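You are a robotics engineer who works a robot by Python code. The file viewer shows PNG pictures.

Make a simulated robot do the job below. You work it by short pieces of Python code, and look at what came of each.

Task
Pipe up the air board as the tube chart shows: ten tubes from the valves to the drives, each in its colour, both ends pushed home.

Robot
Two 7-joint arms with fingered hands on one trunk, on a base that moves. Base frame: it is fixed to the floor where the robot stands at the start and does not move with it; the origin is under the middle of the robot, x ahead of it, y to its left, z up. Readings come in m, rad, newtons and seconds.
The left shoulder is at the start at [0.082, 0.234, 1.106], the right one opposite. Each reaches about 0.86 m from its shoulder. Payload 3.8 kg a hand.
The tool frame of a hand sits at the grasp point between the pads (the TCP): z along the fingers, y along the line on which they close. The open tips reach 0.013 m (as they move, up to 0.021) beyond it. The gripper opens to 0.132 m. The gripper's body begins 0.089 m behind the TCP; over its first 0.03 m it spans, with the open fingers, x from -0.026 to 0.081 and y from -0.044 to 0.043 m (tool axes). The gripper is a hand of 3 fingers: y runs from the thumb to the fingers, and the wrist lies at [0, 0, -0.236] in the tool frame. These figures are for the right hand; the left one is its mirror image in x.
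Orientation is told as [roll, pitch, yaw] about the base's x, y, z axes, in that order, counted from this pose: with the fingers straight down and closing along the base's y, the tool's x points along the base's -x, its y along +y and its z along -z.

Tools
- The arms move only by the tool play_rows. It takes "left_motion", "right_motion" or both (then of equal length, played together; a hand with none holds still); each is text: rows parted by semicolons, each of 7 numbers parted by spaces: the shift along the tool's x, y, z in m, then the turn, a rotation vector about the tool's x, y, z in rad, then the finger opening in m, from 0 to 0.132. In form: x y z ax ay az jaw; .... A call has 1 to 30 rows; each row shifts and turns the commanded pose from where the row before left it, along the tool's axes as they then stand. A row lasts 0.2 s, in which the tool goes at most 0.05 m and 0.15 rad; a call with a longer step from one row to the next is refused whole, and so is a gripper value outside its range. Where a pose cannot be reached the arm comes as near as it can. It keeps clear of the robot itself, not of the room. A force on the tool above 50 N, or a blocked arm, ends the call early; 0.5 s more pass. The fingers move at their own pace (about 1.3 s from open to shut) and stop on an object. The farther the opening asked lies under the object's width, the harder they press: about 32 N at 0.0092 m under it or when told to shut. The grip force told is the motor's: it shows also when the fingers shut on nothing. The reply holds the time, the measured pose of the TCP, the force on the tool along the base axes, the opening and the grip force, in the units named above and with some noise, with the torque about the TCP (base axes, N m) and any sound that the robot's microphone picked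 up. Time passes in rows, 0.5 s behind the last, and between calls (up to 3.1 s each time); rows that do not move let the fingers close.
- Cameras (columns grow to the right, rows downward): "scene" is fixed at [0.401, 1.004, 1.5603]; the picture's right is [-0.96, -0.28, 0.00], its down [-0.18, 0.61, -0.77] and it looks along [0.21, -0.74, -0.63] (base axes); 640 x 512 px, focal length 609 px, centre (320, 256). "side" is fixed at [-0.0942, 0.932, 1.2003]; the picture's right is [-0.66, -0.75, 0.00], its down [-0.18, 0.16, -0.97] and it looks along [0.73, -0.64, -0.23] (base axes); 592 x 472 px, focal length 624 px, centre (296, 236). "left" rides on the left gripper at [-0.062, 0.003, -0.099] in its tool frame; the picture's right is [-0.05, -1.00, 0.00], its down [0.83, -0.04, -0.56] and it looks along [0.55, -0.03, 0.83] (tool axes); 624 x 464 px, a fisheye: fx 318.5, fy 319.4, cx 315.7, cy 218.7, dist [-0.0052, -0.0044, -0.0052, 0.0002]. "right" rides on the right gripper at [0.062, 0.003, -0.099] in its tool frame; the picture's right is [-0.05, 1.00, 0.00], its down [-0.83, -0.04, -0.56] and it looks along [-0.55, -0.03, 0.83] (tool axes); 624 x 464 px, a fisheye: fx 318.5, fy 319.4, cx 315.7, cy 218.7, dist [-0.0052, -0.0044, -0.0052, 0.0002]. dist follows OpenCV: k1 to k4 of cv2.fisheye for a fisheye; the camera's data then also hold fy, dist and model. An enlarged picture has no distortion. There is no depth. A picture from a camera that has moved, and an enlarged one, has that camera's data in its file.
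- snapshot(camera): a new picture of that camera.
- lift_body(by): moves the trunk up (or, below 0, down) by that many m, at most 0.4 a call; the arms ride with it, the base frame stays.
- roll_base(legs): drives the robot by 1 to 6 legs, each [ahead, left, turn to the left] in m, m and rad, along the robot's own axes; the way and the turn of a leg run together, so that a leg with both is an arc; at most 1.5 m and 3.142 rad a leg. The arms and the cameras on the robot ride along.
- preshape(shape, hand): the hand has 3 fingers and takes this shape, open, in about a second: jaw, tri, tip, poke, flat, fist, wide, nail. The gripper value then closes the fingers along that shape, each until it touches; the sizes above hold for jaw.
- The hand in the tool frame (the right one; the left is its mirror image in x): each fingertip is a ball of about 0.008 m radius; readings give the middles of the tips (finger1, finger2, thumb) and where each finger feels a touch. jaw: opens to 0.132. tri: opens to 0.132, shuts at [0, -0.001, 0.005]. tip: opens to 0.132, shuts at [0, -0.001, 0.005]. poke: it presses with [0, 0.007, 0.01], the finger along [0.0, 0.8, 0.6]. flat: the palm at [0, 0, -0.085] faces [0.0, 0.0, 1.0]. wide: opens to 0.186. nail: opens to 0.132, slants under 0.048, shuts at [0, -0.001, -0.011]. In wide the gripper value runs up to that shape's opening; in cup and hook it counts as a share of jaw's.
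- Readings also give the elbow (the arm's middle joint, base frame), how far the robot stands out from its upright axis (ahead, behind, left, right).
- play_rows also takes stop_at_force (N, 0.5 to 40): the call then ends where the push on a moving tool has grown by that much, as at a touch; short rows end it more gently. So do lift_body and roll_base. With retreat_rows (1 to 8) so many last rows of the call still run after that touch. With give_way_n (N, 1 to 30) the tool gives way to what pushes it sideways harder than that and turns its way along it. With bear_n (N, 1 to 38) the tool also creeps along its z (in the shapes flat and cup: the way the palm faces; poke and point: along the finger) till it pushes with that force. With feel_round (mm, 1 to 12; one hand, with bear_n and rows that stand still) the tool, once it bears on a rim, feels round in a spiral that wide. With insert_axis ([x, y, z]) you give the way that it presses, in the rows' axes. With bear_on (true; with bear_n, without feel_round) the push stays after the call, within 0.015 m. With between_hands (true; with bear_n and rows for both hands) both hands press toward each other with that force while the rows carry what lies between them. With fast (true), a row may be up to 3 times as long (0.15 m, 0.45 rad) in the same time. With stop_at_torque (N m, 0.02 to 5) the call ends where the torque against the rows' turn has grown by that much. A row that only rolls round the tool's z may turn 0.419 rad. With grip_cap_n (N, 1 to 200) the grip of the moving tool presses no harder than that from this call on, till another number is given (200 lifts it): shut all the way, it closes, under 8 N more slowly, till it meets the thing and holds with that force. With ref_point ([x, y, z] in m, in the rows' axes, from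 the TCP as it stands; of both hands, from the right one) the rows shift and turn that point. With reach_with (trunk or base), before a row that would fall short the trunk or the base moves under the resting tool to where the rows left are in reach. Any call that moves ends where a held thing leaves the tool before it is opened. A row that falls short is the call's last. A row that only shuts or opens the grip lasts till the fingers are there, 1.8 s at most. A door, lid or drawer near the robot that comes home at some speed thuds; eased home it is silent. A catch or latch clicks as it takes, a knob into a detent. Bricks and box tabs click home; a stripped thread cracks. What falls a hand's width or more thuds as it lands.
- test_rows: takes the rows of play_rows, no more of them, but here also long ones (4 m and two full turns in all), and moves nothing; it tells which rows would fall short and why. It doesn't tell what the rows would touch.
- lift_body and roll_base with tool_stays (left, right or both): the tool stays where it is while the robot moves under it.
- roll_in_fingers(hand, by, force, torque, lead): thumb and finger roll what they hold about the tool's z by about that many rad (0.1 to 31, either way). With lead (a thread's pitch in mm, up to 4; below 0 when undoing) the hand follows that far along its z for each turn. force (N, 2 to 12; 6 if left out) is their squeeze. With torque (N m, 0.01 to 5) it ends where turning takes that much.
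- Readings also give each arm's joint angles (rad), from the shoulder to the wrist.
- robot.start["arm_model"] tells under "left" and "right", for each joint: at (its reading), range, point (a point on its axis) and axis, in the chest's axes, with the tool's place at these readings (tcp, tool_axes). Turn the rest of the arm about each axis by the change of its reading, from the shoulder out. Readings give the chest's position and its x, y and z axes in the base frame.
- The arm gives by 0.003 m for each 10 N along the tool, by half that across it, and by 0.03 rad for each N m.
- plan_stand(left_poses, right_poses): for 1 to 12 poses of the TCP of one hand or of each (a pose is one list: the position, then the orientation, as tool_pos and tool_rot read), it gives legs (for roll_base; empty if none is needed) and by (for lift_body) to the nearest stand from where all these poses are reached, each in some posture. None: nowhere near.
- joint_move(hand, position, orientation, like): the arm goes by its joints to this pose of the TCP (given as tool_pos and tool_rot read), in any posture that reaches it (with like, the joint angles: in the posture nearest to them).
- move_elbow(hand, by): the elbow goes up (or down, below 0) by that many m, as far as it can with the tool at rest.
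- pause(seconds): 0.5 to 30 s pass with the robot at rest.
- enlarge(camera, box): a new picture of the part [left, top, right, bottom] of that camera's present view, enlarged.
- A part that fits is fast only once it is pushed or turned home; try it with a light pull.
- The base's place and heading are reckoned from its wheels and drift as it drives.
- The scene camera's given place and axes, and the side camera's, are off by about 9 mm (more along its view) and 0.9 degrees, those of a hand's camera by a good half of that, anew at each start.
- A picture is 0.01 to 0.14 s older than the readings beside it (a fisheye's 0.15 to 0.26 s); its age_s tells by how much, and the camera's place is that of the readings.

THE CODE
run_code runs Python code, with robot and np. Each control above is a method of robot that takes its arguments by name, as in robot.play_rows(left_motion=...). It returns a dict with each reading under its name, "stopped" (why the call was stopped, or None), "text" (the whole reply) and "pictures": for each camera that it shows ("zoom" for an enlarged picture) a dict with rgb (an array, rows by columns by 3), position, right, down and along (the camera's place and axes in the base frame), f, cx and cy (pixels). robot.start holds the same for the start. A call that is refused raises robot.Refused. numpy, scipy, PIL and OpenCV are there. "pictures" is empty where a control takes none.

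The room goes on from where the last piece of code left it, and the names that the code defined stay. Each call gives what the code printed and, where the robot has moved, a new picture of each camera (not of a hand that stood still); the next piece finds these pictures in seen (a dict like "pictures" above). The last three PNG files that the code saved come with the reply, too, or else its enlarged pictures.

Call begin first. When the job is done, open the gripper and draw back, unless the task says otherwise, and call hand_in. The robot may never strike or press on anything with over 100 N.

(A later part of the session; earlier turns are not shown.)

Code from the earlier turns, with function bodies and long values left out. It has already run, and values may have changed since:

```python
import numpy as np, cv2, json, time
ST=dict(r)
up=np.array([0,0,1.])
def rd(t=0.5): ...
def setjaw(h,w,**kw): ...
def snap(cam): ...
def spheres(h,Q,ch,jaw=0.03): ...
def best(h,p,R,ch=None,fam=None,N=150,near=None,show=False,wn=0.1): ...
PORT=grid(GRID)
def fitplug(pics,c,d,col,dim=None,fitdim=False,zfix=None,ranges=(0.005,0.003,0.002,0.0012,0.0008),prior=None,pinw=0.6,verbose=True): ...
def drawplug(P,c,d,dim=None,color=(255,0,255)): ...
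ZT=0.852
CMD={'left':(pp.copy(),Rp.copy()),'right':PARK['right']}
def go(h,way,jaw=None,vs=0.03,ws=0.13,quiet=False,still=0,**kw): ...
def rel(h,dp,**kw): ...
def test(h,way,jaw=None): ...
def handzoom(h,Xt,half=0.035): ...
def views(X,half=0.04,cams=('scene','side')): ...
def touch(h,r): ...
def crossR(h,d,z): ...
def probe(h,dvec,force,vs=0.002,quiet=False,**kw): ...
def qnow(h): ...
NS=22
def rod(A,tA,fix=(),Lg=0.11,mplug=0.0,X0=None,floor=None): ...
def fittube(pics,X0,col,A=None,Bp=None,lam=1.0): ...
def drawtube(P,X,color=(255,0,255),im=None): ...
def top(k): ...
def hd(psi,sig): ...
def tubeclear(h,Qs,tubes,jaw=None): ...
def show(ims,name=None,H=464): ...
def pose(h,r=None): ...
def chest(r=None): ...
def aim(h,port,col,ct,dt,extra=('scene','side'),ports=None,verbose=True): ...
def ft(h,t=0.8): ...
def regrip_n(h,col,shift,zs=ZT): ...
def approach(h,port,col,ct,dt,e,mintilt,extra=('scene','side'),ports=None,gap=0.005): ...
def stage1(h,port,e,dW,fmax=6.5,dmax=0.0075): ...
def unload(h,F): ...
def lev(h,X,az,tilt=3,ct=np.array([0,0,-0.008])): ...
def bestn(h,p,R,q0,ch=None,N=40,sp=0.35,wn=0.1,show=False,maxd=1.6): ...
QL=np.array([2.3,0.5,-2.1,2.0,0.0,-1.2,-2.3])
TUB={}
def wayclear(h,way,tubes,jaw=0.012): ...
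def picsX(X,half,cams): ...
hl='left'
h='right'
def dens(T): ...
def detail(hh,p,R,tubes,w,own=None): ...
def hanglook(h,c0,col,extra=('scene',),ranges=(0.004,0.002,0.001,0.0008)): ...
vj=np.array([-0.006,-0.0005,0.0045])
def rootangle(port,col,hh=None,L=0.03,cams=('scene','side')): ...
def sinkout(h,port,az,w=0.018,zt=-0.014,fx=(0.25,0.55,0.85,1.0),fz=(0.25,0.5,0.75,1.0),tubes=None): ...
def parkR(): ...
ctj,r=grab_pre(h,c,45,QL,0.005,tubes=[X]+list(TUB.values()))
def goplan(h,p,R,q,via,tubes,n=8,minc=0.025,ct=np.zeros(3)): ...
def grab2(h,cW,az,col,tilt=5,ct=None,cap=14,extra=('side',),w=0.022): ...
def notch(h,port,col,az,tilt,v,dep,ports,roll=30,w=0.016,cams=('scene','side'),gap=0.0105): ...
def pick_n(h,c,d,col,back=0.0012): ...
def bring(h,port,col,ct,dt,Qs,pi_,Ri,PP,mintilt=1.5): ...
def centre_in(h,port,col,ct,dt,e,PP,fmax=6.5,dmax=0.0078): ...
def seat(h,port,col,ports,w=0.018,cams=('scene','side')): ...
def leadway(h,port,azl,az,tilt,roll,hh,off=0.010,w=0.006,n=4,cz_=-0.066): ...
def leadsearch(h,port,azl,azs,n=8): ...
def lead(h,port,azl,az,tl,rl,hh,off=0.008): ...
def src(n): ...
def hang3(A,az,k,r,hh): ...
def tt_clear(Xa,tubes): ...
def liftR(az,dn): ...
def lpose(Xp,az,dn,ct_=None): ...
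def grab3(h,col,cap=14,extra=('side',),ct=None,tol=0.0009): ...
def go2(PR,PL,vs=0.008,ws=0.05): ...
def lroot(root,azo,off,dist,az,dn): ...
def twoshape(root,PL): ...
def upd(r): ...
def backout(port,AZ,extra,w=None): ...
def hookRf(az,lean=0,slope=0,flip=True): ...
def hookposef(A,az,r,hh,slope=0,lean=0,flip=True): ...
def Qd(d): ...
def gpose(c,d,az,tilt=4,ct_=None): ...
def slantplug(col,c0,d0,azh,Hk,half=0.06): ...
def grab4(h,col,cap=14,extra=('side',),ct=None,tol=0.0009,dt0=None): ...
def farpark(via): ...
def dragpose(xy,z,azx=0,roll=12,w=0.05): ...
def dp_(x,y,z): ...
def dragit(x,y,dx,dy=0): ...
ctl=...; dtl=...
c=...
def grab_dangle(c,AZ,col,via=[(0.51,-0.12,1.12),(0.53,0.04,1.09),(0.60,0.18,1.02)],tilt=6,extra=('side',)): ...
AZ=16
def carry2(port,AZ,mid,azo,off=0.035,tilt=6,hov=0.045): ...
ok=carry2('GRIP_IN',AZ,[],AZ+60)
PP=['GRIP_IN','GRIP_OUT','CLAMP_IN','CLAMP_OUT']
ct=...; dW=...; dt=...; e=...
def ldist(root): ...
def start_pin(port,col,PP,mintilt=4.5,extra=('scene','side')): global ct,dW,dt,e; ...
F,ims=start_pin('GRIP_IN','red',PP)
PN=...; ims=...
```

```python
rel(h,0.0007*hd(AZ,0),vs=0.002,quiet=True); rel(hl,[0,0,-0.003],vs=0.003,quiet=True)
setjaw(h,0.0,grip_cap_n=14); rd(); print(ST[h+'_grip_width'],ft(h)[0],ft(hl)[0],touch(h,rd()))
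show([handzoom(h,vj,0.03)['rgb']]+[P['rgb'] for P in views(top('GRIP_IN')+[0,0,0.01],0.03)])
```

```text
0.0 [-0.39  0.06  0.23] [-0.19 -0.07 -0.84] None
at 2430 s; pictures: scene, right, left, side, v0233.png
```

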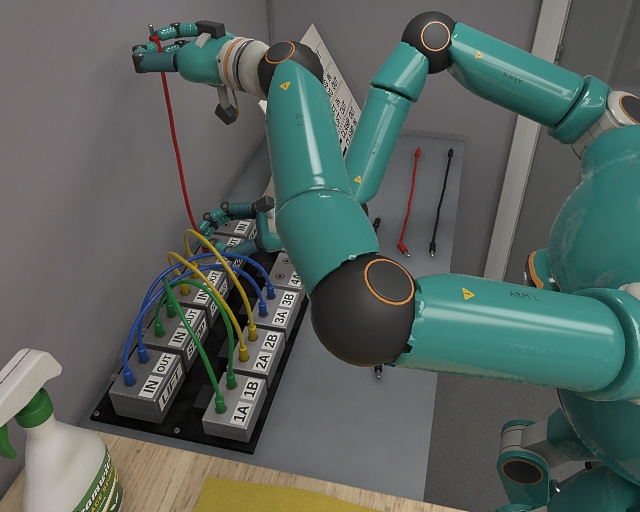

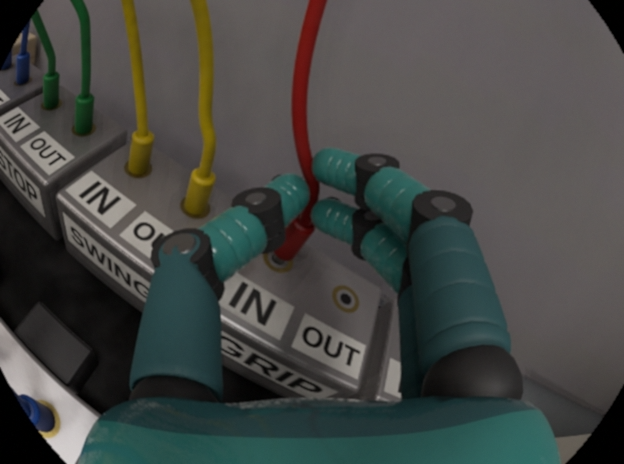

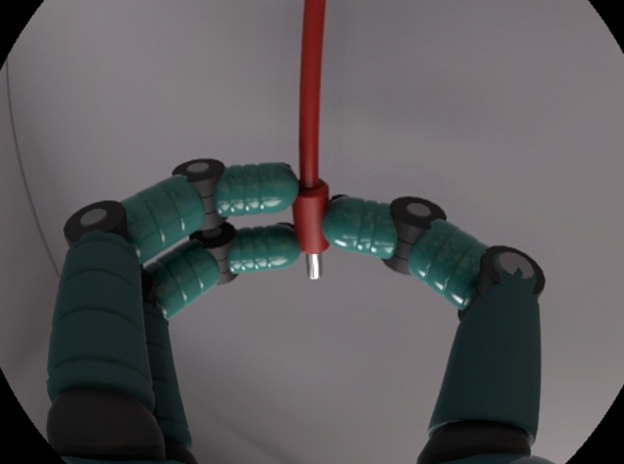

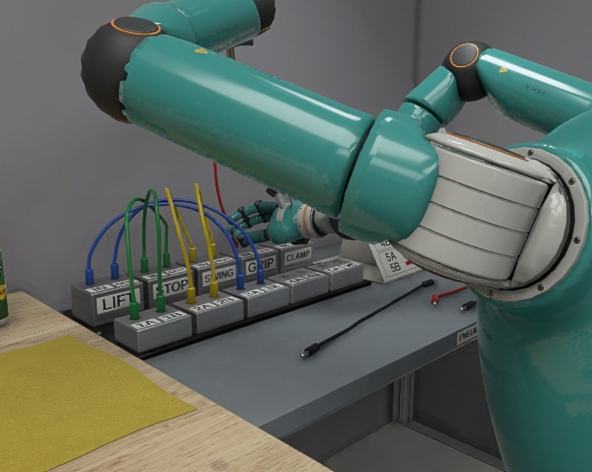

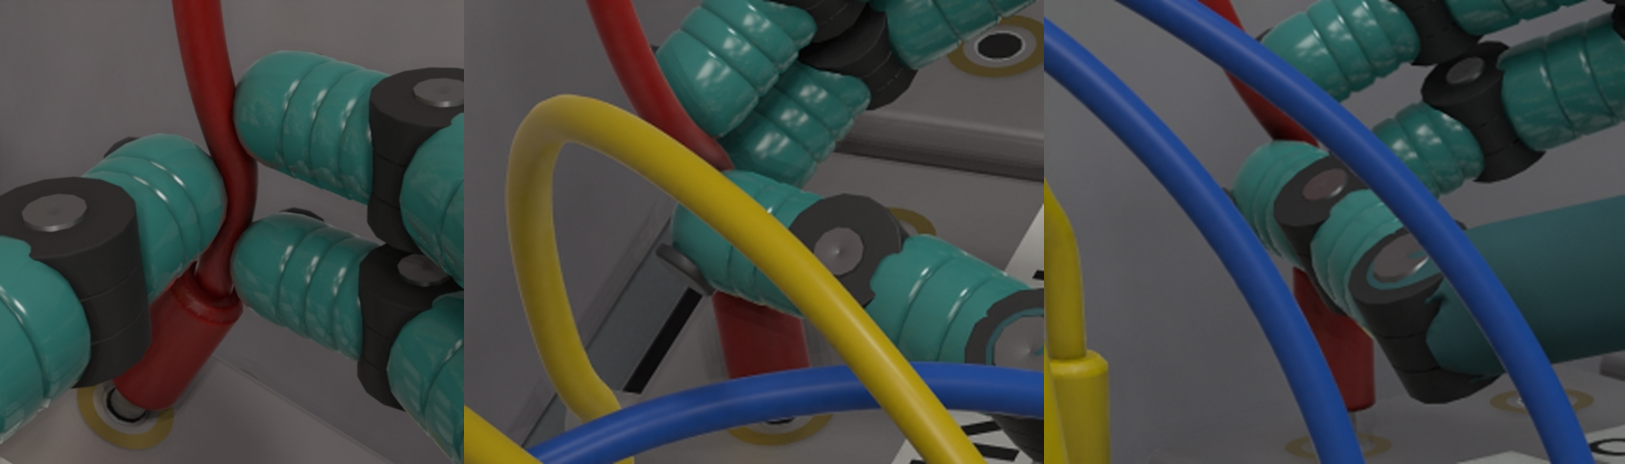

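```python
rel(hl,[0,0,-0.013],vs=0.004,quiet=True)
sn=seat(h,'GRIP_IN','red',PN); print(sn,ST['left_grip_width'])
```

```text
SOUND ['heard: snap']
1.9mm F[-0.4, 0.7, 0.2] w0.0 
3.4mm F[0.0, 0.9, 2.7] w0.0 
3.9mm F[-0.4, 0.3, 2.9] w0.0 
3.5mm F[-0.4, 0.1, 4.6] w0.0 
4.4mm F[-1.2, 0.7, 7.6] w0.0 
4.9mm F[-1.0, 1.2, 8.0] w0.0 
6.2mm F[-0.5, 1.0, 10.1] w0.0 
7.0mm F[-1.0, 0.5, 13.0] w0.0 
6.5mm F[-0.7, 1.2, 14.2] w0.0 
9.9mm F[-0.5, 0.9, 14.5] w0.0 
10.0mm F[-0.4, 0.9, 15.9] w0.0 
13.0mm F[-0.1, 0.9, 14.0] w0.0 ['heard: snap'] 
lat [-1.   1.3  0. ]
right at [0.7917 0.2785 0.9474] cmd-meas [-1.5  0.3 -2.8] 0.6deg F [-0.5, 0.5, 4.8] w 0.0 g 13.6 q [ 2.38  0.56 -2.33  1.74  0.06 -1.08 -2.69]
GRIP_IN depth 15.0 lean [-0.2 -2.2] inl 51
True 0.0067
at 2447 s; pictures: scene, right, left, side, v0234.png
```

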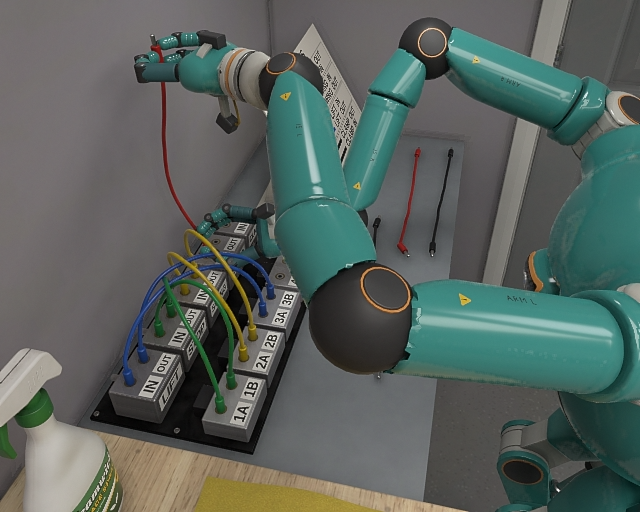

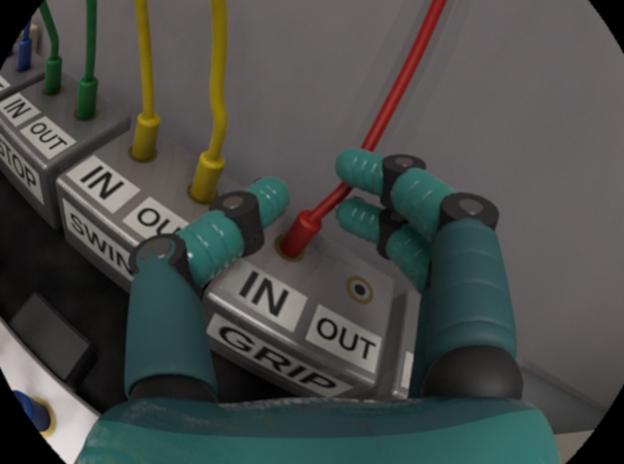

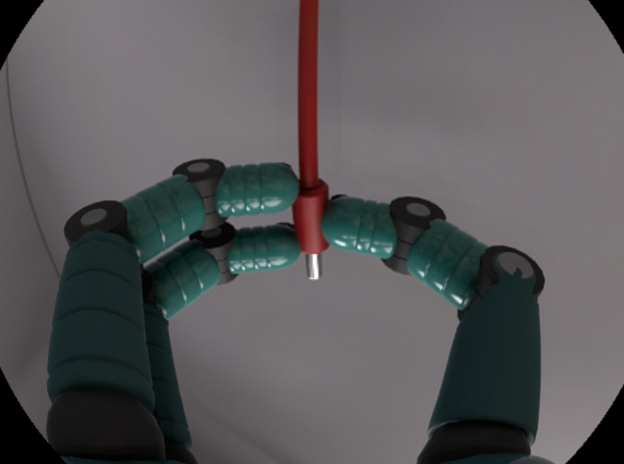

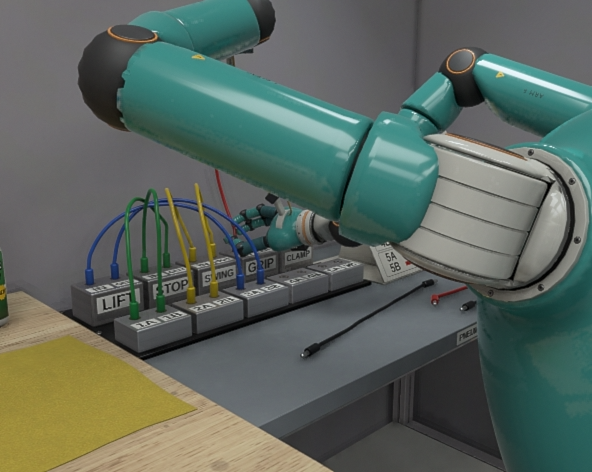

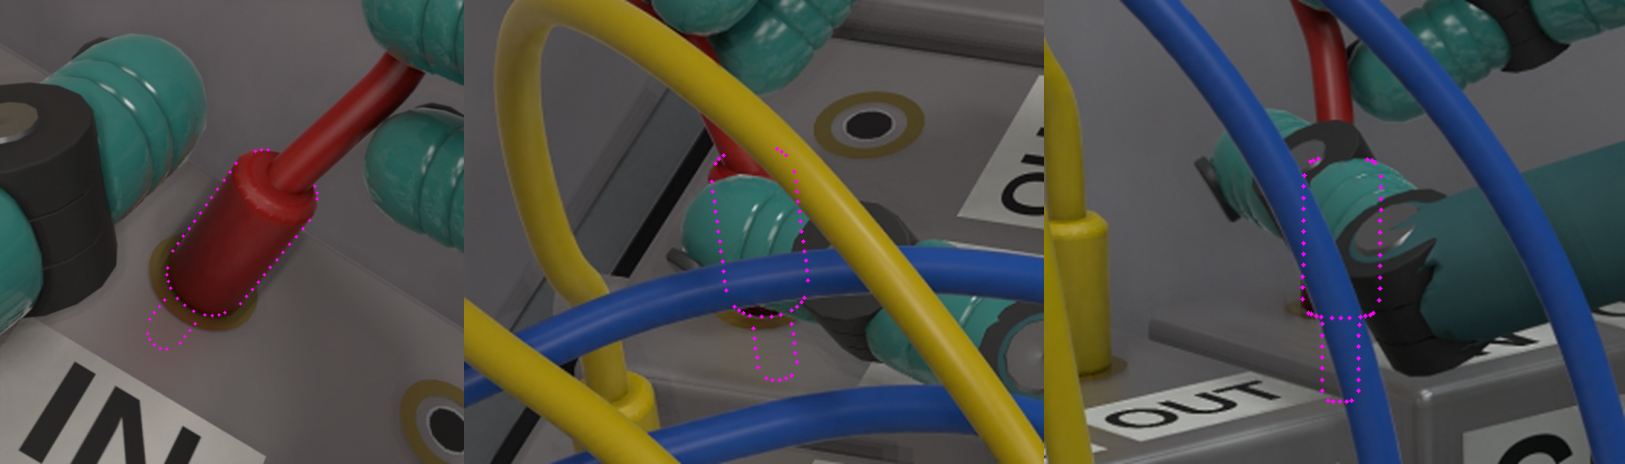

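```python
ok=backout('GRIP_IN',AZ,[([0.72,0.245,0.985],18,10),([0.63,0.2,1.03],20,20)])
def straighten(port,azo=170,off=0.015,dist=0.343):
    root=top(port); PL=lroot(root,azo,off,dist-0.008,-22,3); go(hl,PL,vs=0.005,quiet=True)
    for i in range(6):
        rel(hl,[0,0,0.002],vs=0.002,quiet=True); F,T=ft(hl,0.6); print('%.3f'%ldist(root),F,ST['left_grip_width'])
        if F[2]<-1.0 or ldist(root)>dist+0.002: break
    rd(1.0); return [P['rgb'] for P in views(root+[0,0,0.025],0.05)]
if ok:
    ims=straighten('GRIP_IN'); show(ims+[snap(h)['rgb']])
```

```text
room 0.008 tubes [0.108 0.073 0.038 0.148 0.057 0.021]
room 0.014 tubes [0.111 0.073 0.039 0.15  0.061 0.026]
room 0.014 tubes [0.115 0.068 0.034 0.154 0.067 0.032]
room 0.018 tubes [0.126 0.068 0.034 0.165 0.083 0.048]
room 0.058 tubes [0.162 0.089 0.056 0.199 0.13  0.098]
[ 0.19  0.1  -0.04] [ 0.12 -0.06  0.12] [-0.24 -0.22 -0.35] [-0.07  0.05 -0.04] [-0.06  0.02  0.02] 0.337 [-0.07 -0.34 -0.03] 0.007
left at [0.7878 0.2755 1.2872] cmd-meas [ 0.9 -1.2 -3.4] 0.3deg F [-0.3, -0.2, 0.2] w 0.007 g 10.3 q [ 2.21  0.98 -1.16  1.68  0.63 -0.93 -0.36]
0.339 [0.23 0.01 0.15] 0.007
0.341 [ 0.05 -0.47 -0.63] 0.007
0.343 [-0.05 -0.27 -2.2 ] 0.0069
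at 2467 s; pictures: scene, right, left, side, v0235.png
```

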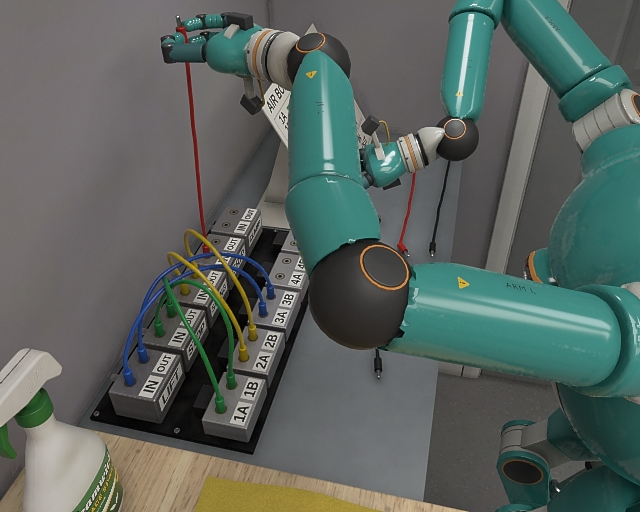

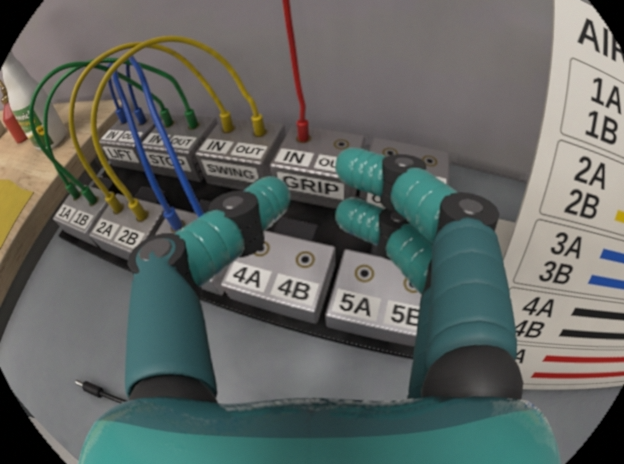

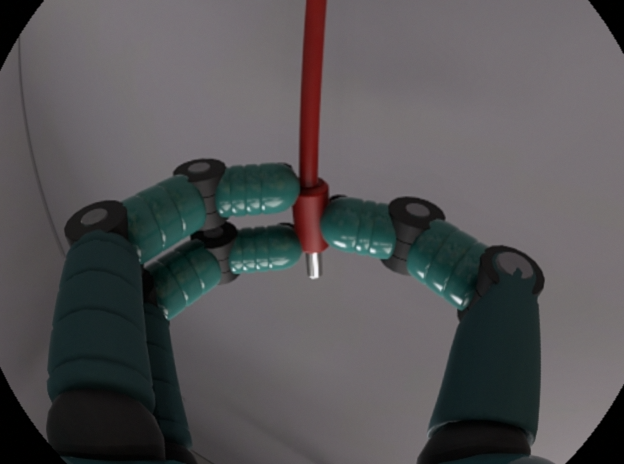

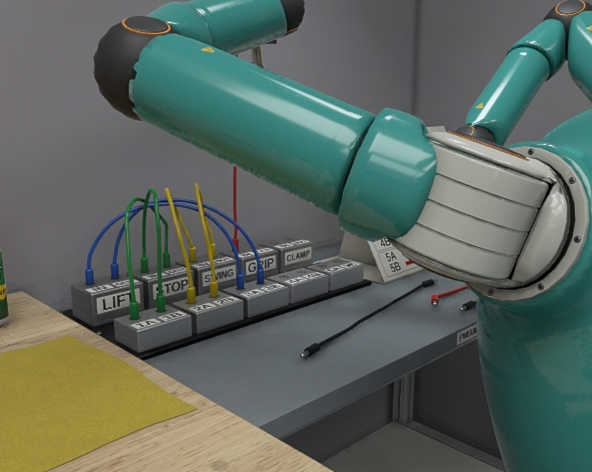

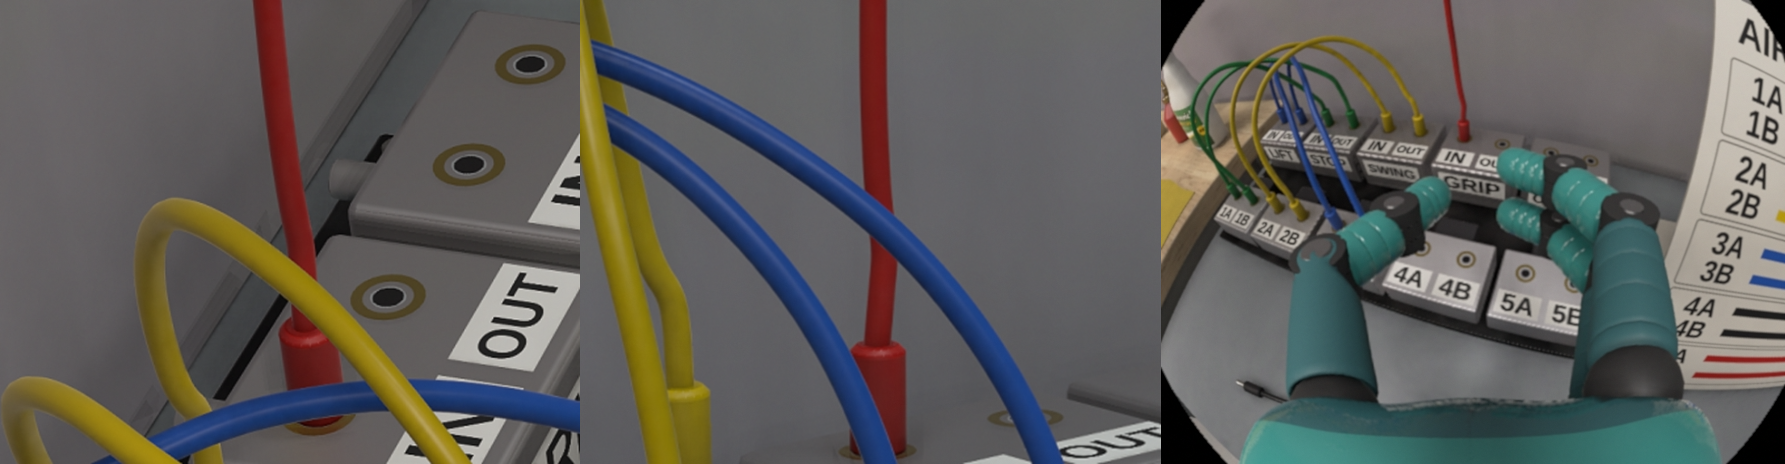

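```python
rel(hl,[0,0,-0.006],vs=0.003,quiet=True)
ok=farpark([(0.56,0.08,1.08),(0.51,-0.12,1.12)])
def downway(port,azh,azs,rr=0.278):
    t_=top(port); rh=((0.06,0.335,10),(0.13,0.29,30),(0.195,0.21,52),(0.245,0.10,74),(rr-0.008,0.0,86),(rr,0.876-t_[2],90))
    return [lpose(t_+hd(azh,0)*r_+[0,0,hh],az,dn) for (r_,hh,dn),az in zip(rh,azs)]
wayL=downway('GRIP_IN',150,(-5,30,70,105,128,135)); print(test(hl,wayL)[:300]); q=qnow(hl); t_=top('GRIP_IN'); Y=None
for P in wayL:
    q=bestn(hl,*P,q,show=True); Xr=P[0]+P[1]@(ctl-0.012*dtl)
    Y=rod(t_,up,[(NS,Xr,P[1]@dtl)],X0=twoshape(t_,P) if Y is None else Y,floor=0.856)
    print('   ',np.round(P[0],3),round(tubeclear(hl,[q],list(TUB.values())),3),tt_clear(Y,TUB))
```

```text
left at [0.7873 0.2747 1.285 ] cmd-meas [ 1.4 -0.4 -3.2] 0.3deg F [-0.1, 0.0, 0.1] w 0.0058 g 10.3 q [ 2.2   0.98 -1.16  1.68  0.62 -0.93 -0.36]
[ 2.43  2.49 -1.55  1.98 -1.3   1.09 -1.63] marg 0.08 arm 0.058 all 0.051
clear 0.045 other 0.172 tubes 0.135
right at [ 0.5206 -0.2688  1.1311] cmd-meas [-0.6 -1.2 -1.1] 0.3deg F [0.9, 0.2, -0.3] w 0.0192 g 0.0 q [ 2.33  2.49 -1.49  1.98 -1.25  1.03 -1.65]
every row is in reach
[ 2.28  0.92 -1.16  1.78  0.65 -1.41 -0.26] marg 0.60 arm 0.186 all 0.117
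    [0.752 0.303 1.267] 0.17 {'g_a': 140, 'b_a': 127, 'b_b': 101, 'g_b': 181, 'y_1': 87, 'y_2': 45}
[ 2.71  0.73 -1.65  1.55  1.28 -1.78  0.17] marg 0.23 arm 0.133 all 0.156
    [0.69  0.342 1.22 ] 0.167 {'g_a': 140, 'b_a': 114, 'b_b': 87, 'g_b': 174, 'y_1': 87, 'y_2': 45}
[ 2.79  0.6  -1.98  1.3   1.95 -1.85  0.61] marg 0.16 arm 0.107 all 0.180
    [0.63  0.375 1.138] 0.085 {'g_a': 131, 'b_a': 77, 'b_b': 53, 'g_b': 157, 'y_1': 87, 'y_2': 45}
[ 2.6   0.87 -1.9   1.57  2.14 -1.64  1.29] marg 0.37 arm 0.167 all 0.135
    [0.586 0.398 1.027] 0.032 {'g_a': 120, 'b_a': 42, 'b_b': 11, 'g_b': 133, 'y_1': 87, 'y_2': 45}
[ 2.47  1.06 -1.95  1.87  2.03 -1.27  1.78] marg 0.50 arm 0.196 all 0.043
    [0.565 0.41  0.928] -0.001 {'g_a': 127, 'b_a': 26, 'b_b': 11, 'g_b': 132, 'y_1': 81, 'y_2': 45}
[ 2.42  1.07 -2.06  1.97  1.9  -1.04  1.96] marg 0.51 arm 0.178 all 0.011
    [0.558 0.414 0.868] -0.007 {'g_a': 133, 'b_a': 23, 'b_b': 13, 'g_b': 138, 'y_1': 82, 'y_2': 45}
at 2477 s; pictures: scene, right, left, side
```

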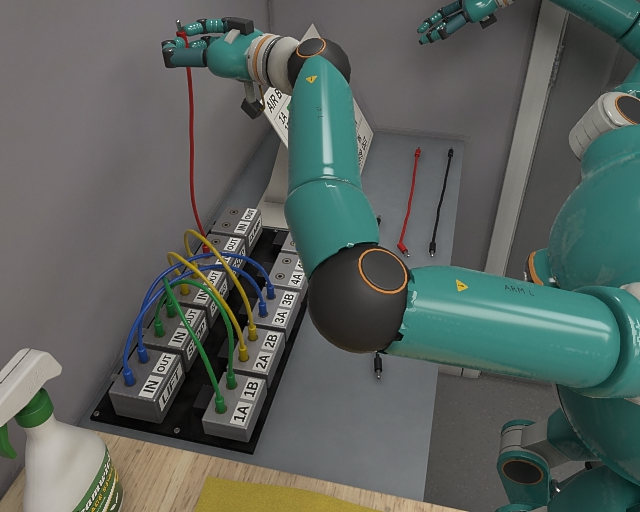

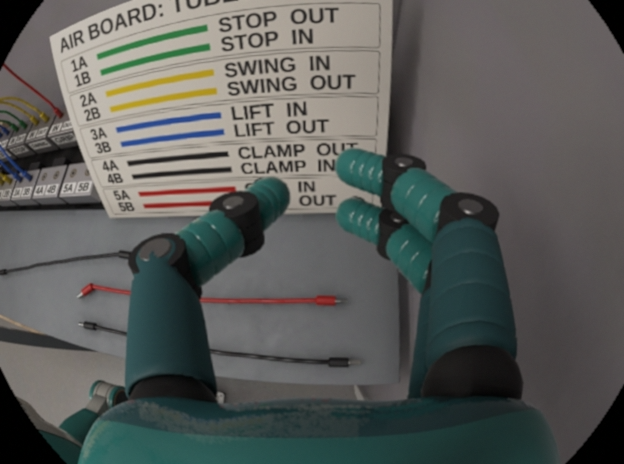

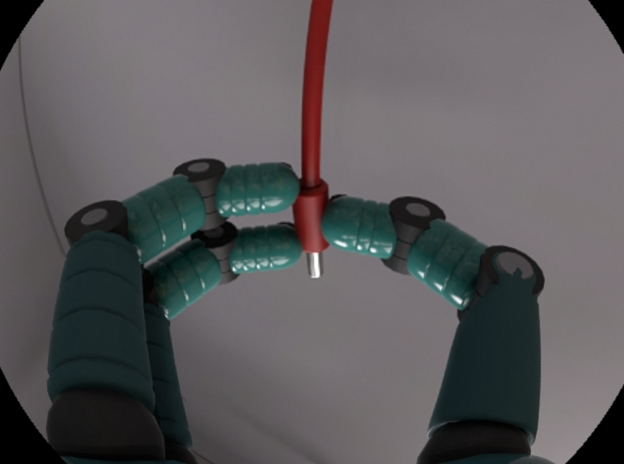

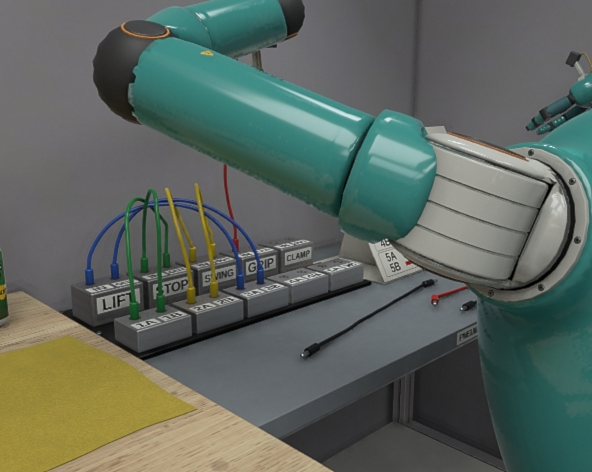

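```python
for P in wayL[3:]: print(detail(hl,*P,TUB,0.018))
for q in ([2.42,1.07,-2.06,1.97,1.9,-1.04,1.96],[2.0,1.1,-1.5,1.97,1.6,-1.4,2.05]):
    Xs,rs,nh=spheres(hl,np.array([q]),chest(),0.018)
    for k,T in TUB.items():
        D=np.linalg.norm(Xs[0][:,None]-dens(T)[None],axis=-1)-rs[:,None]-0.003; i,j=np.unravel_index(D.argmin(),D.shape); print(k,i,nh,np.round(Xs[0][i],3),rs[i],round(D.min(),3))
```

```text
g_a F1kn 114 | b_a F2mid 59 | b_b F2mid 71 | g_b F1kn 83 | y_1 F1mid 68 | y_2 F2mid 48 | valves F2tip 135
g_a F1kn 102 | b_a cam 62 | b_b cam 62 | g_b F1kn 63 | y_1 F2kn 40 | y_2 F2kn 31 | valves F2mid 43
g_a F1kn 98 | b_a cam 40 | b_b cam 52 | g_b F2kn 69 | y_1 F2kn 41 | y_2 F2kn 48 | valves F2mid 11
g_a 12 22 [0.589 0.463 0.915] 0.012 0.096
b_a 6 22 [0.608 0.371 0.98 ] 0.024 0.04
b_b 6 22 [0.608 0.371 0.98 ] 0.024 0.052
g_b 16 22 [0.606 0.446 0.915] 0.012 0.067
y_1 16 22 [0.606 0.446 0.915] 0.012 0.04
y_2 6 22 [0.608 0.371 0.98 ] 0.024 0.048
g_a 12 22 [0.602 0.455 0.918] 0.012 0.095
b_a 6 22 [0.613 0.36  0.979] 0.024 0.035
b_b 6 22 [0.613 0.36  0.979] 0.024 0.043
g_b 12 22 [0.602 0.455 0.918] 0.012 0.062
y_1 16 22 [0.619 0.438 0.918] 0.012 0.031
y_2 16 22 [0.619 0.438 0.918] 0.012 0.033
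at 2477 s; pictures: none, as the robot has not moved
```

```python
def laydown(wayL,ctr):
    ims=[]
    for P in wayL:
        r=go(hl,P,vs=0.01,ws=0.07,quiet=True); F,T=ft(hl,0.5); print(F,ST['left_grip_width']); ims.append(views(np.array(ctr),0.16,('side',))[0]['rgb'])
        if r['stopped'] or np.linalg.norm(F)>2 or ST[hl+'_grip_width']<0.0033: return False,ims
    P=wayL[-1]; go(hl,(np.array([P[0][0],P[0][1],ZT+0.002]),P[1]),vs=0.006,quiet=True); probe(hl,[0,0,-0.011],2); rel(hl,[0,0,0.001],quiet=True)
    setjaw(hl,0.022,grip_cap_n=200); rd(0.5); ims.append(snap(hl)['rgb']); return True,ims
wayclear(hl,wayL,list(TUB.values()),jaw=0.008)
ok,ims=laydown(wayL,[0.68,0.34,1.0]); show(ims[2:])
```

```text
room 0.071 tubes [0.23  0.199 0.191 0.214 0.196 0.168]
room 0.118 tubes [0.225 0.205 0.198 0.202 0.197 0.174]
room 0.158 tubes [0.175 0.137 0.132 0.15  0.142 0.114]
room 0.135 tubes [0.117 0.062 0.074 0.085 0.071 0.051]
room 0.044 tubes [0.105 0.051 0.062 0.065 0.042 0.029]
room 0.012 tubes [0.1   0.04  0.052 0.065 0.04  0.033]
left at [0.7487 0.3042 1.27  ] cmd-meas [ 2.9 -1.3 -2.8] 0.3deg F [0.7, 0.1, 0.6] w 0.0058 g 10.4 q [ 2.3   0.93 -1.18  1.79  0.67 -1.41 -0.24]
[-0.2  -0.06  0.22] 0.0058
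[-0.34 -0.19 -0.41] 0.0057
left at [0.6289 0.3769 1.141 ] cmd-meas [ 1.2 -1.9 -2.8] 0.3deg F [0.3, 0.7, -0.2] w 0.0058 g 10.0 q [ 2.64  0.65 -1.7   1.31  1.76 -2.02  0.67]
[-0.1  -0.11  0.05] 0.0058
left at [0.5839 0.3974 1.0317] cmd-meas [ 1.7  0.7 -4.2] 0.3deg F [0.3, -0.3, -0.4] w 0.0058 g 10.0 q [ 2.53  0.9  -1.78  1.58  2.08 -1.7   1.34]
[-0.21 -0.26  0.33] 0.0058
left at [0.5619 0.4087 0.9301] cmd-meas [ 2.8  1.1 -2.5] 0.2deg F [-0.5, 0.2, 0.3] w 0.0058 g 10.5 q [ 2.41  1.08 -1.86  1.88  1.99 -1.32  1.8 ]
[-0.11  0.21  0.27] 0.0058
left at [0.554  0.4123 0.8711] cmd-meas [ 4.2  1.3 -3. ] 0.1deg F [0.6, -0.6, 0.6] w 0.0058 g 10.6 q [ 2.34  1.11 -1.93  1.99  1.85 -1.12  2.  ]
[-0.3   0.04  0.2 ] 0.0058
probe 4.8 of 11.0 mm stopped F [-0.5, -0.5, 0.1] touch [[-0.009, 0.0058, -0.0084], [0.0105, 0.0051, -0.007], [0.0015, -0.0065, -0.0068]] []
at 2499 s; pictures: scene, left, side, v0236.png
```

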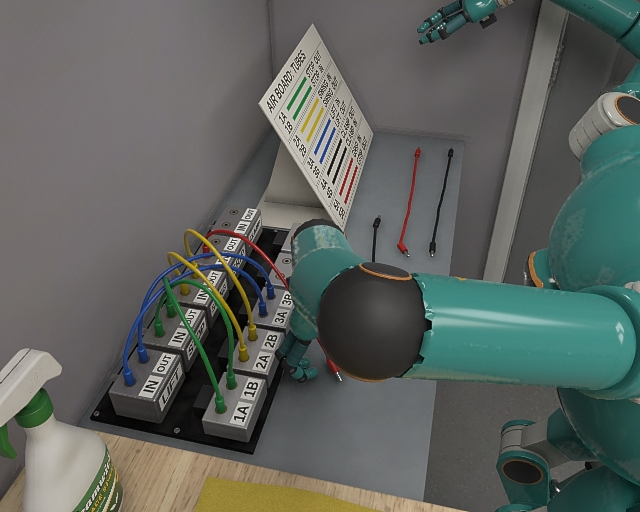

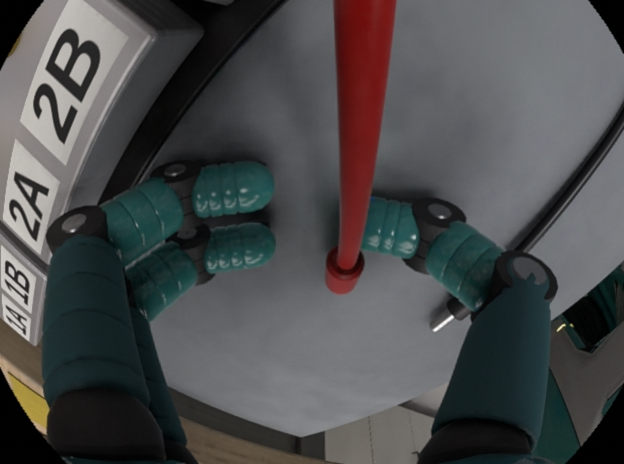

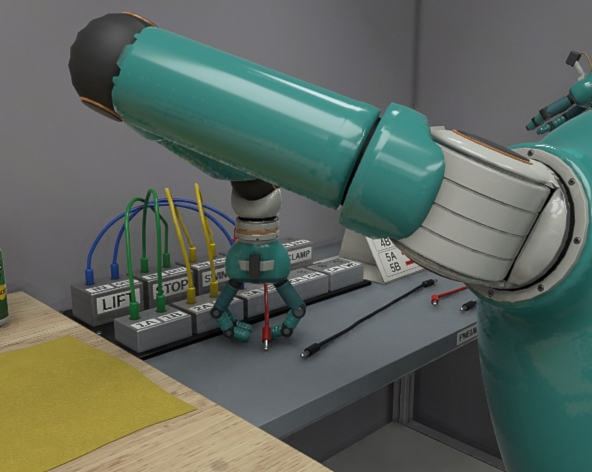

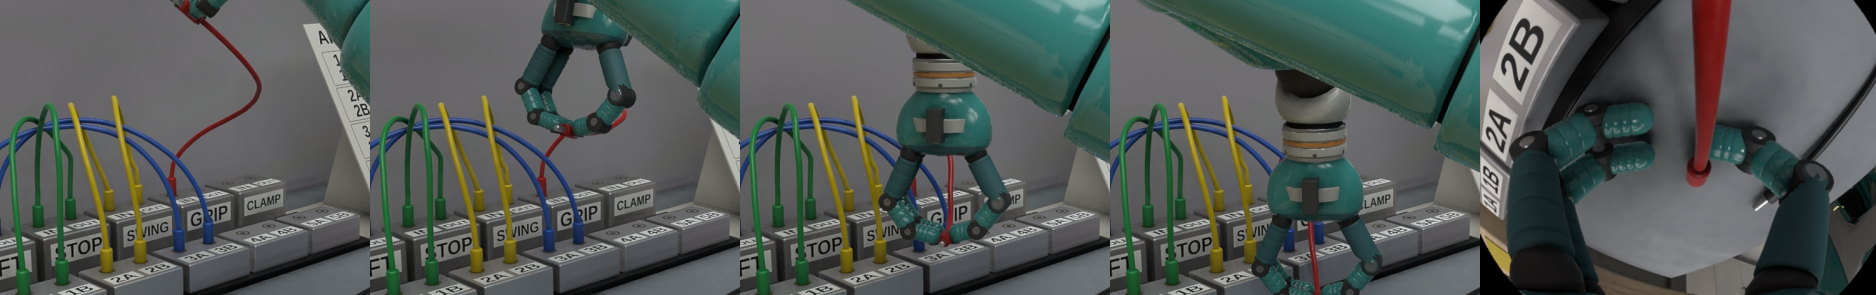

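```python
Rl=CMD[hl][1]; rel(hl,-Rl[:,1]*0.009+[0,0,0.002],vs=0.004,quiet=True); setjaw(hl,0.028); rd(); im0=snap(hl)['rgb']
rel(hl,[0,0,0.035],vs=0.008,quiet=True); im1=snap(hl)['rgb']; rel(hl,[-0.02,0.0,0.1],vs=0.02,quiet=True); rd()
show([im0,im1,snap(hl)['rgb']]+[P['rgb'] for P in views(np.array([0.67,0.34,0.94]),0.15,('side',))])
```

```text
at 2505 s; pictures: scene, left, side, v0237.png
```

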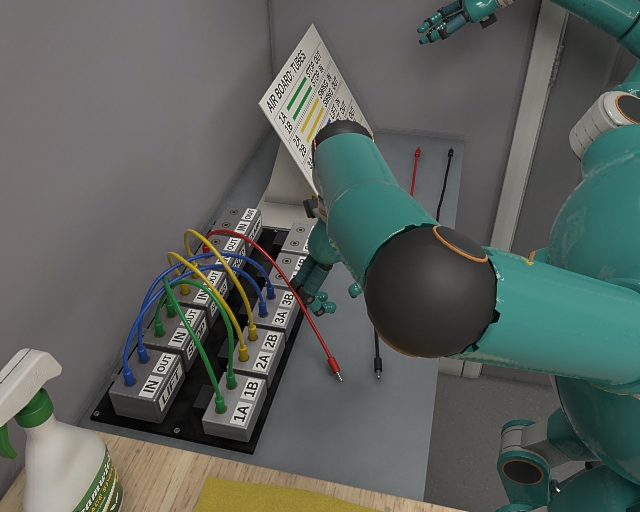

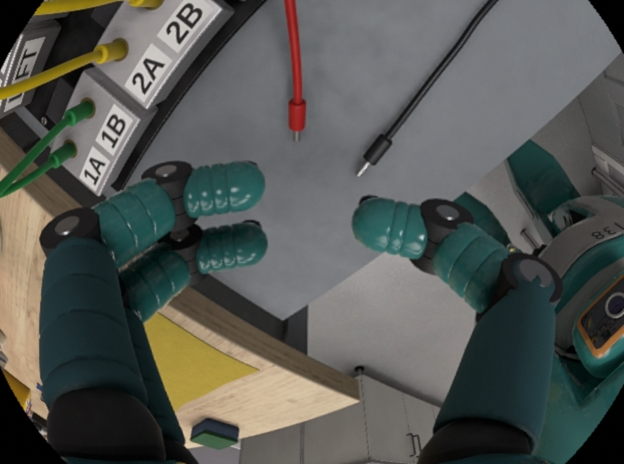

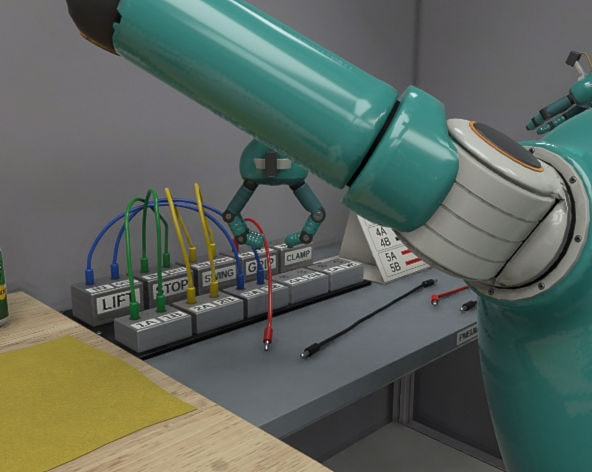

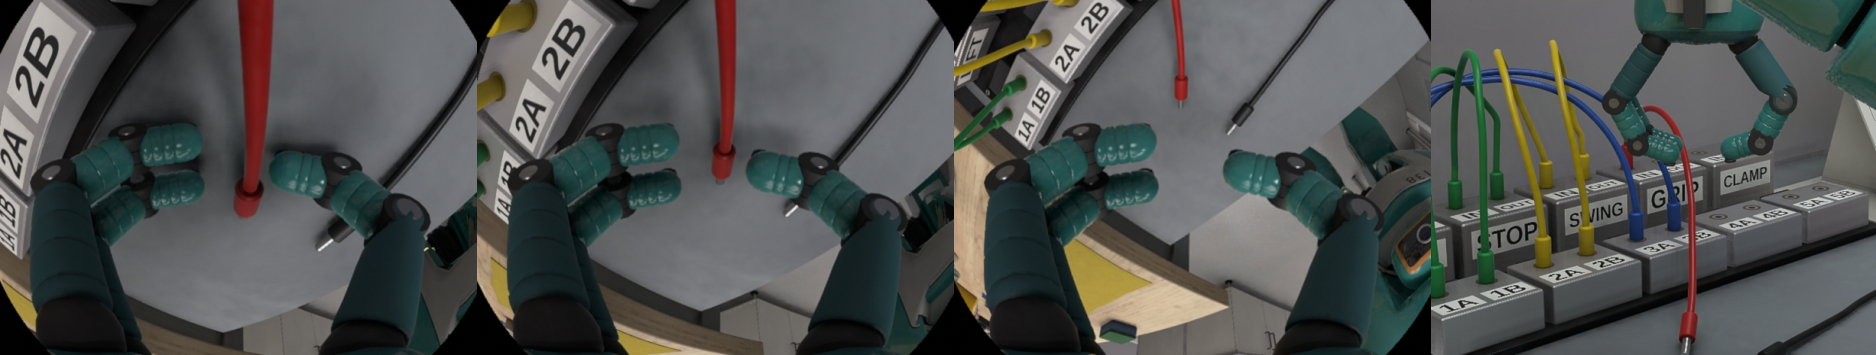

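```python
def fitparked(port,col,c0,azh,cams=('scene','side')):
    t_=top(port); pics=picsX(np.array(c0),0.035,cams); c,d,_,inl=fitplug(pics,np.array(c0),hd(azh,35),col,ranges=(0.012,0.008,0.004,0.002,0.001))
    Bp=c-0.012*d; X0=rod(t_,up,[(NS,Bp,None)],X0=np.array([t_+(Bp-t_)*s+[0,0,0.1*np.sin(np.pi*s)] for s in np.linspace(0,1,NS+1)]))
    pics2=views((X0.min(0)+X0.max(0))/2,0.16); X=fittube(pics2,X0,col,A=t_,Bp=Bp)
    return c,d,X,[drawplug(P,c,d) for P in pics]+[drawtube(P,X) for P in pics2]
rel(hl,[-0.02,-0.05,0.06],quiet=True)
cr1,dr1,Xr1,ims=fitparked('GRIP_IN','red',[0.543,0.417,0.87],148); TUB['r_1']=Xr1; print(np.round(Xr1[::3],3)); show(ims)
c=np.array([0.488,0.094,0.856]); d=hd(131,0); R=crossR(hl,d,-up); pp=np.array([c[0],c[1],ZT-0.003])
qd=best(hl,pp,R,fam=-1,near=np.array([2.1,0.2,-1.4,1.4,1.6,-1.45,2.4]),wn=0.05,show=True); q=best(hl,pp+[0,0,0.07],R,fam=-1,near=qd,wn=0.2,show=True)
setjaw(hl,0.018,grip_cap_n=200)
ok=goplan(hl,pp+[0,0,0.07],R,q,[(0.49,0.22,1.02)],list(TUB.values()),n=4)
if ok: ctl,dtl,ims=pick_n(hl,c,d,'red'); show(ims)
```

```text
left at [0.5097 0.3559 1.0497] cmd-meas [ 2.1  1.4 -2.5] 0.3deg F [0.8, -1.3, 0.2] w 0.0256 g 0.0 q [ 2.64  1.08 -1.72  1.92  2.2  -1.45  2.05]
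plug red [0.5347 0.414  0.8658] [-0.6141  0.6368 -0.4663] inl 97 / 109 
[[0.797 0.275 0.936]
 [0.77  0.278 0.972]
 [0.726 0.289 0.982]
 [0.683 0.304 0.972]
 [0.646 0.323 0.951]
 [0.613 0.345 0.926]
 [0.582 0.37  0.902]
 [0.552 0.397 0.879]]
left [ 2.15  0.19 -1.46  1.39  1.69 -1.42  2.36] marg 0.59 clear 0.103 elbow [0.48 0.39 1.13]
left [ 2.34  0.24 -1.5   1.38  1.9  -1.41  2.31] marg 0.60 clear 0.086 elbow [0.47 0.39 1.19]
clear 0.070 other 0.270 tubes 0.132
left at [0.4862 0.0937 0.9183] cmd-meas [1.8 0.3 0.7] 0.2deg F [-0.9, 0.9, -0.1] w 0.0176 g 0.1 q [ 2.35  0.24 -1.53  1.38  1.93 -1.38  2.31]
plug red [0.4846 0.0953 0.856 ] [-0.5982  0.8013 -0.0016] inl 51 / 52 
shift [-3.3696  1.294   0.0029]
probe 17.4 of 24.0 mm stopped F [1.6, 0.0, 0.2] touch [None, [0.0121, 0.0169, -0.0034], None] []
tips z-zs [5.8 5.8 6.1] tcp z-zs -5.7
w 0.0078 15.2 [[-0.0115, 0.0099, -0.0106], [0.0119, 0.0105, -0.0123], [-0.0001, -0.0118, -0.0121]] [[-0.0099, 0.0066, -0.0092], [0.0116, 0.0049, -0.0111], [0.0, -0.0066, -0.0107]]
plug red [ 0.0051 -0.0011 -0.008 ] [ 0.9607 -0.0406  0.2747] inl 27 / 40 
left at [0.4832 0.0975 0.8508] cmd-meas [ 0.6  0.1 -3.5] 0.2deg F [-0.1, -0.4, 0.2] w 0.0168 g 0.0 q [ 2.24  0.2  -1.58  1.42  1.81 -1.3   2.28]
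left at [0.485  0.097  0.8482] cmd-meas [-1.2  0.7 -5.2] 0.2deg F [-0.3, 0.5, 4.3] w 0.0179 g 0.0 q [ 2.23  0.2  -1.58  1.42  1.8  -1.3   2.28]
w 0.0063 9.9 [[-0.0109, 0.0044, -0.0102], [0.0076, 0.0056, -0.0095], [-0.0012, -0.0057, -0.0108]]
plug red [-0.0029 -0.0012 -0.0097] [0.9967 0.0794 0.0185] inl 35 / 42 
[-2.9 -1.2 -9.7] [0.997 0.079 0.018]
at 2529 s; pictures: scene, left, side, v0238.png, v0239.png
```

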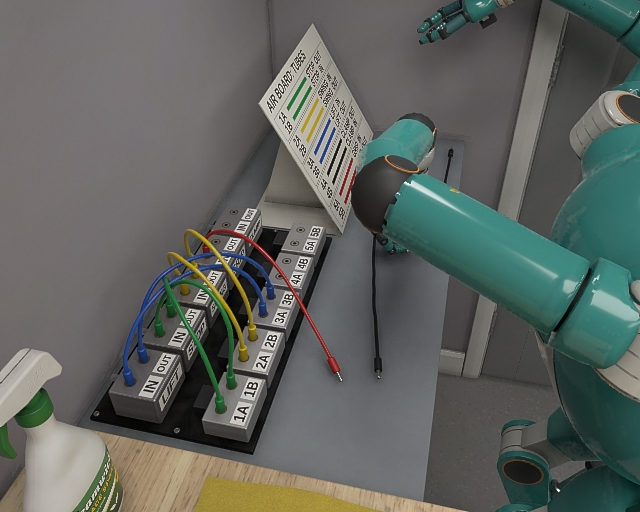

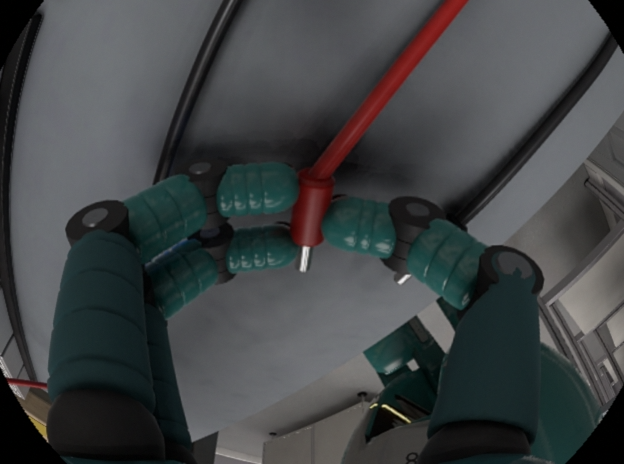

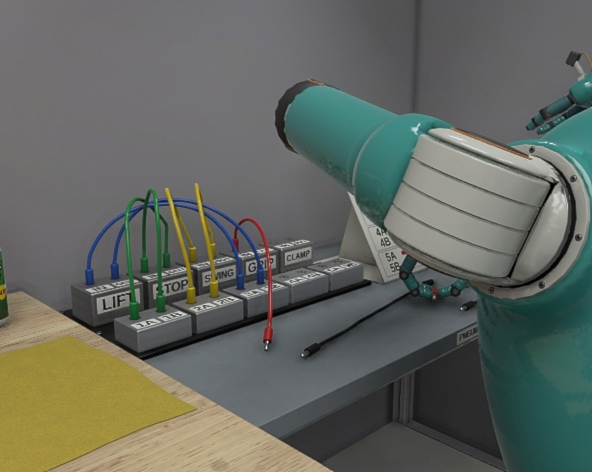

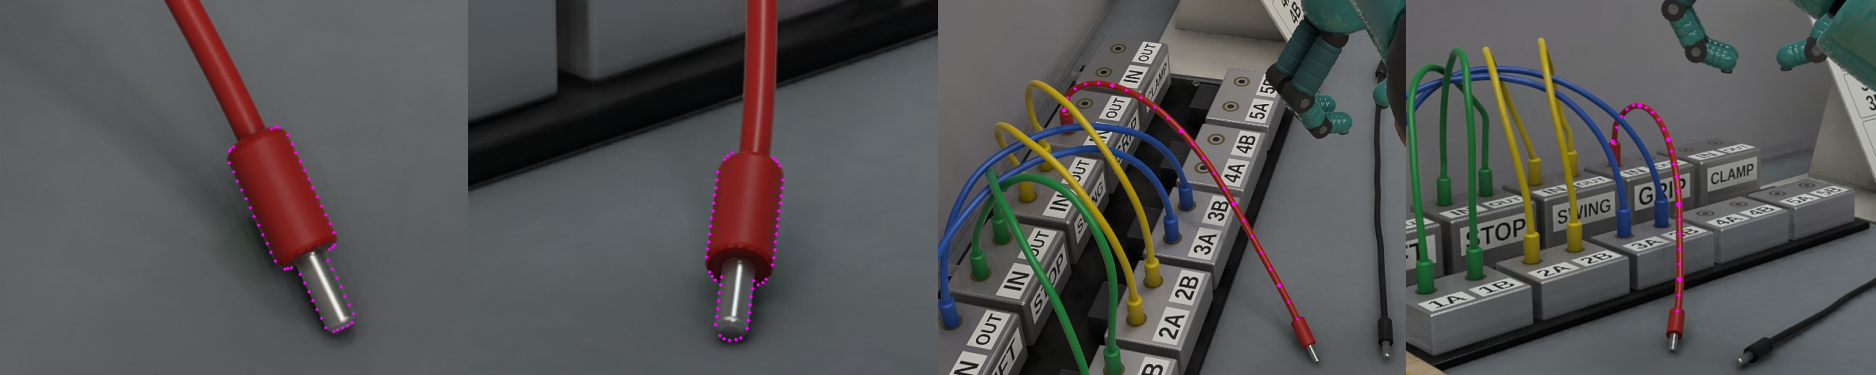

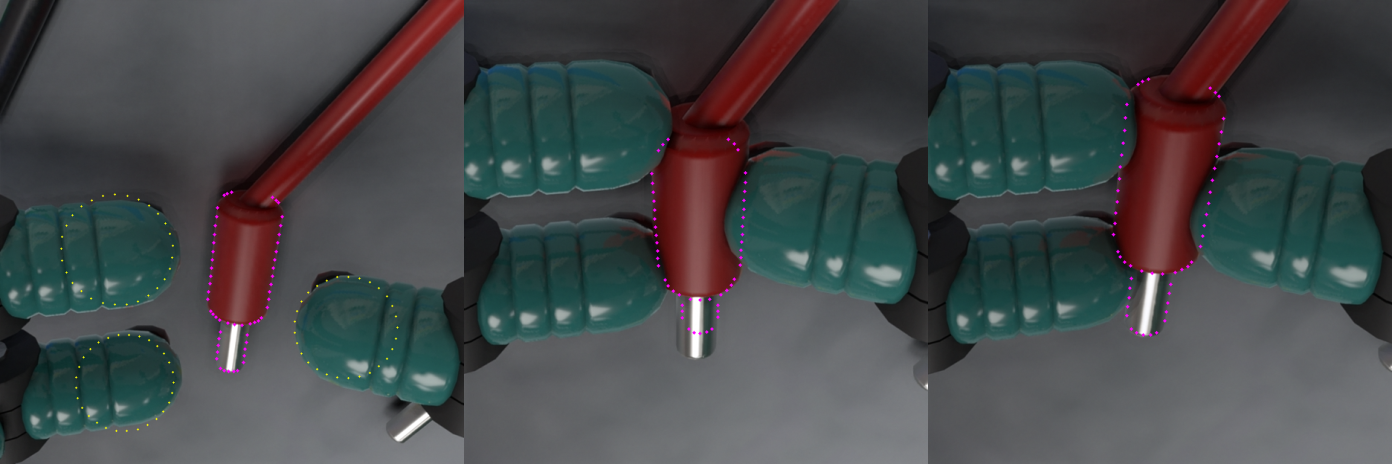

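```python
ctl,dtl,ims=regrip_n(hl,'red',-0.004); print(np.round(ctl*1e3,1),np.round(dtl,3)); show(ims)
```

```text
left at [0.4853 0.0962 0.8544] cmd-meas [-1.5  1.5 -2.4] 0.2deg F [-0.3, -0.1, -1.4] w 0.0063 g 10.3 q [ 2.24  0.21 -1.57  1.42  1.81 -1.31  2.28]
left at [0.4836 0.0963 0.851 ] cmd-meas [ 0.2  1.3 -4. ] 0.2deg F [-0.3, -0.8, -0.3] w 0.0184 g 0.0 q [ 2.23  0.2  -1.57  1.42  1.8  -1.31  2.28]
left at [0.4878 0.093  0.8493] cmd-meas [-1.7  1.5 -2.3] 0.1deg F [-0.2, -0.5, 0.1] w 0.0184 g 0.0 q [ 2.23  0.19 -1.57  1.39  1.8  -1.31  2.27]
left at [0.4867 0.093  0.8455] cmd-meas [-0.6  1.5 -4.2] 0.2deg F [-0.6, 0.6, 5.3] w 0.0177 g 0.0 q [ 2.22  0.19 -1.57  1.4   1.8  -1.31  2.27]
w 0.007 14.9 [[-0.0103, 0.0049, -0.01], [0.0121, 0.0044, -0.0104], [-0.0005, -0.0072, -0.0111]]
plug red [ 0.0054 -0.0016 -0.0079] [ 0.958  -0.0246  0.2859] inl 26 / 38 
[ 5.4 -1.6 -7.9] [ 0.958 -0.025  0.286]
at 2540 s; pictures: scene, left, side, v0240.png
```

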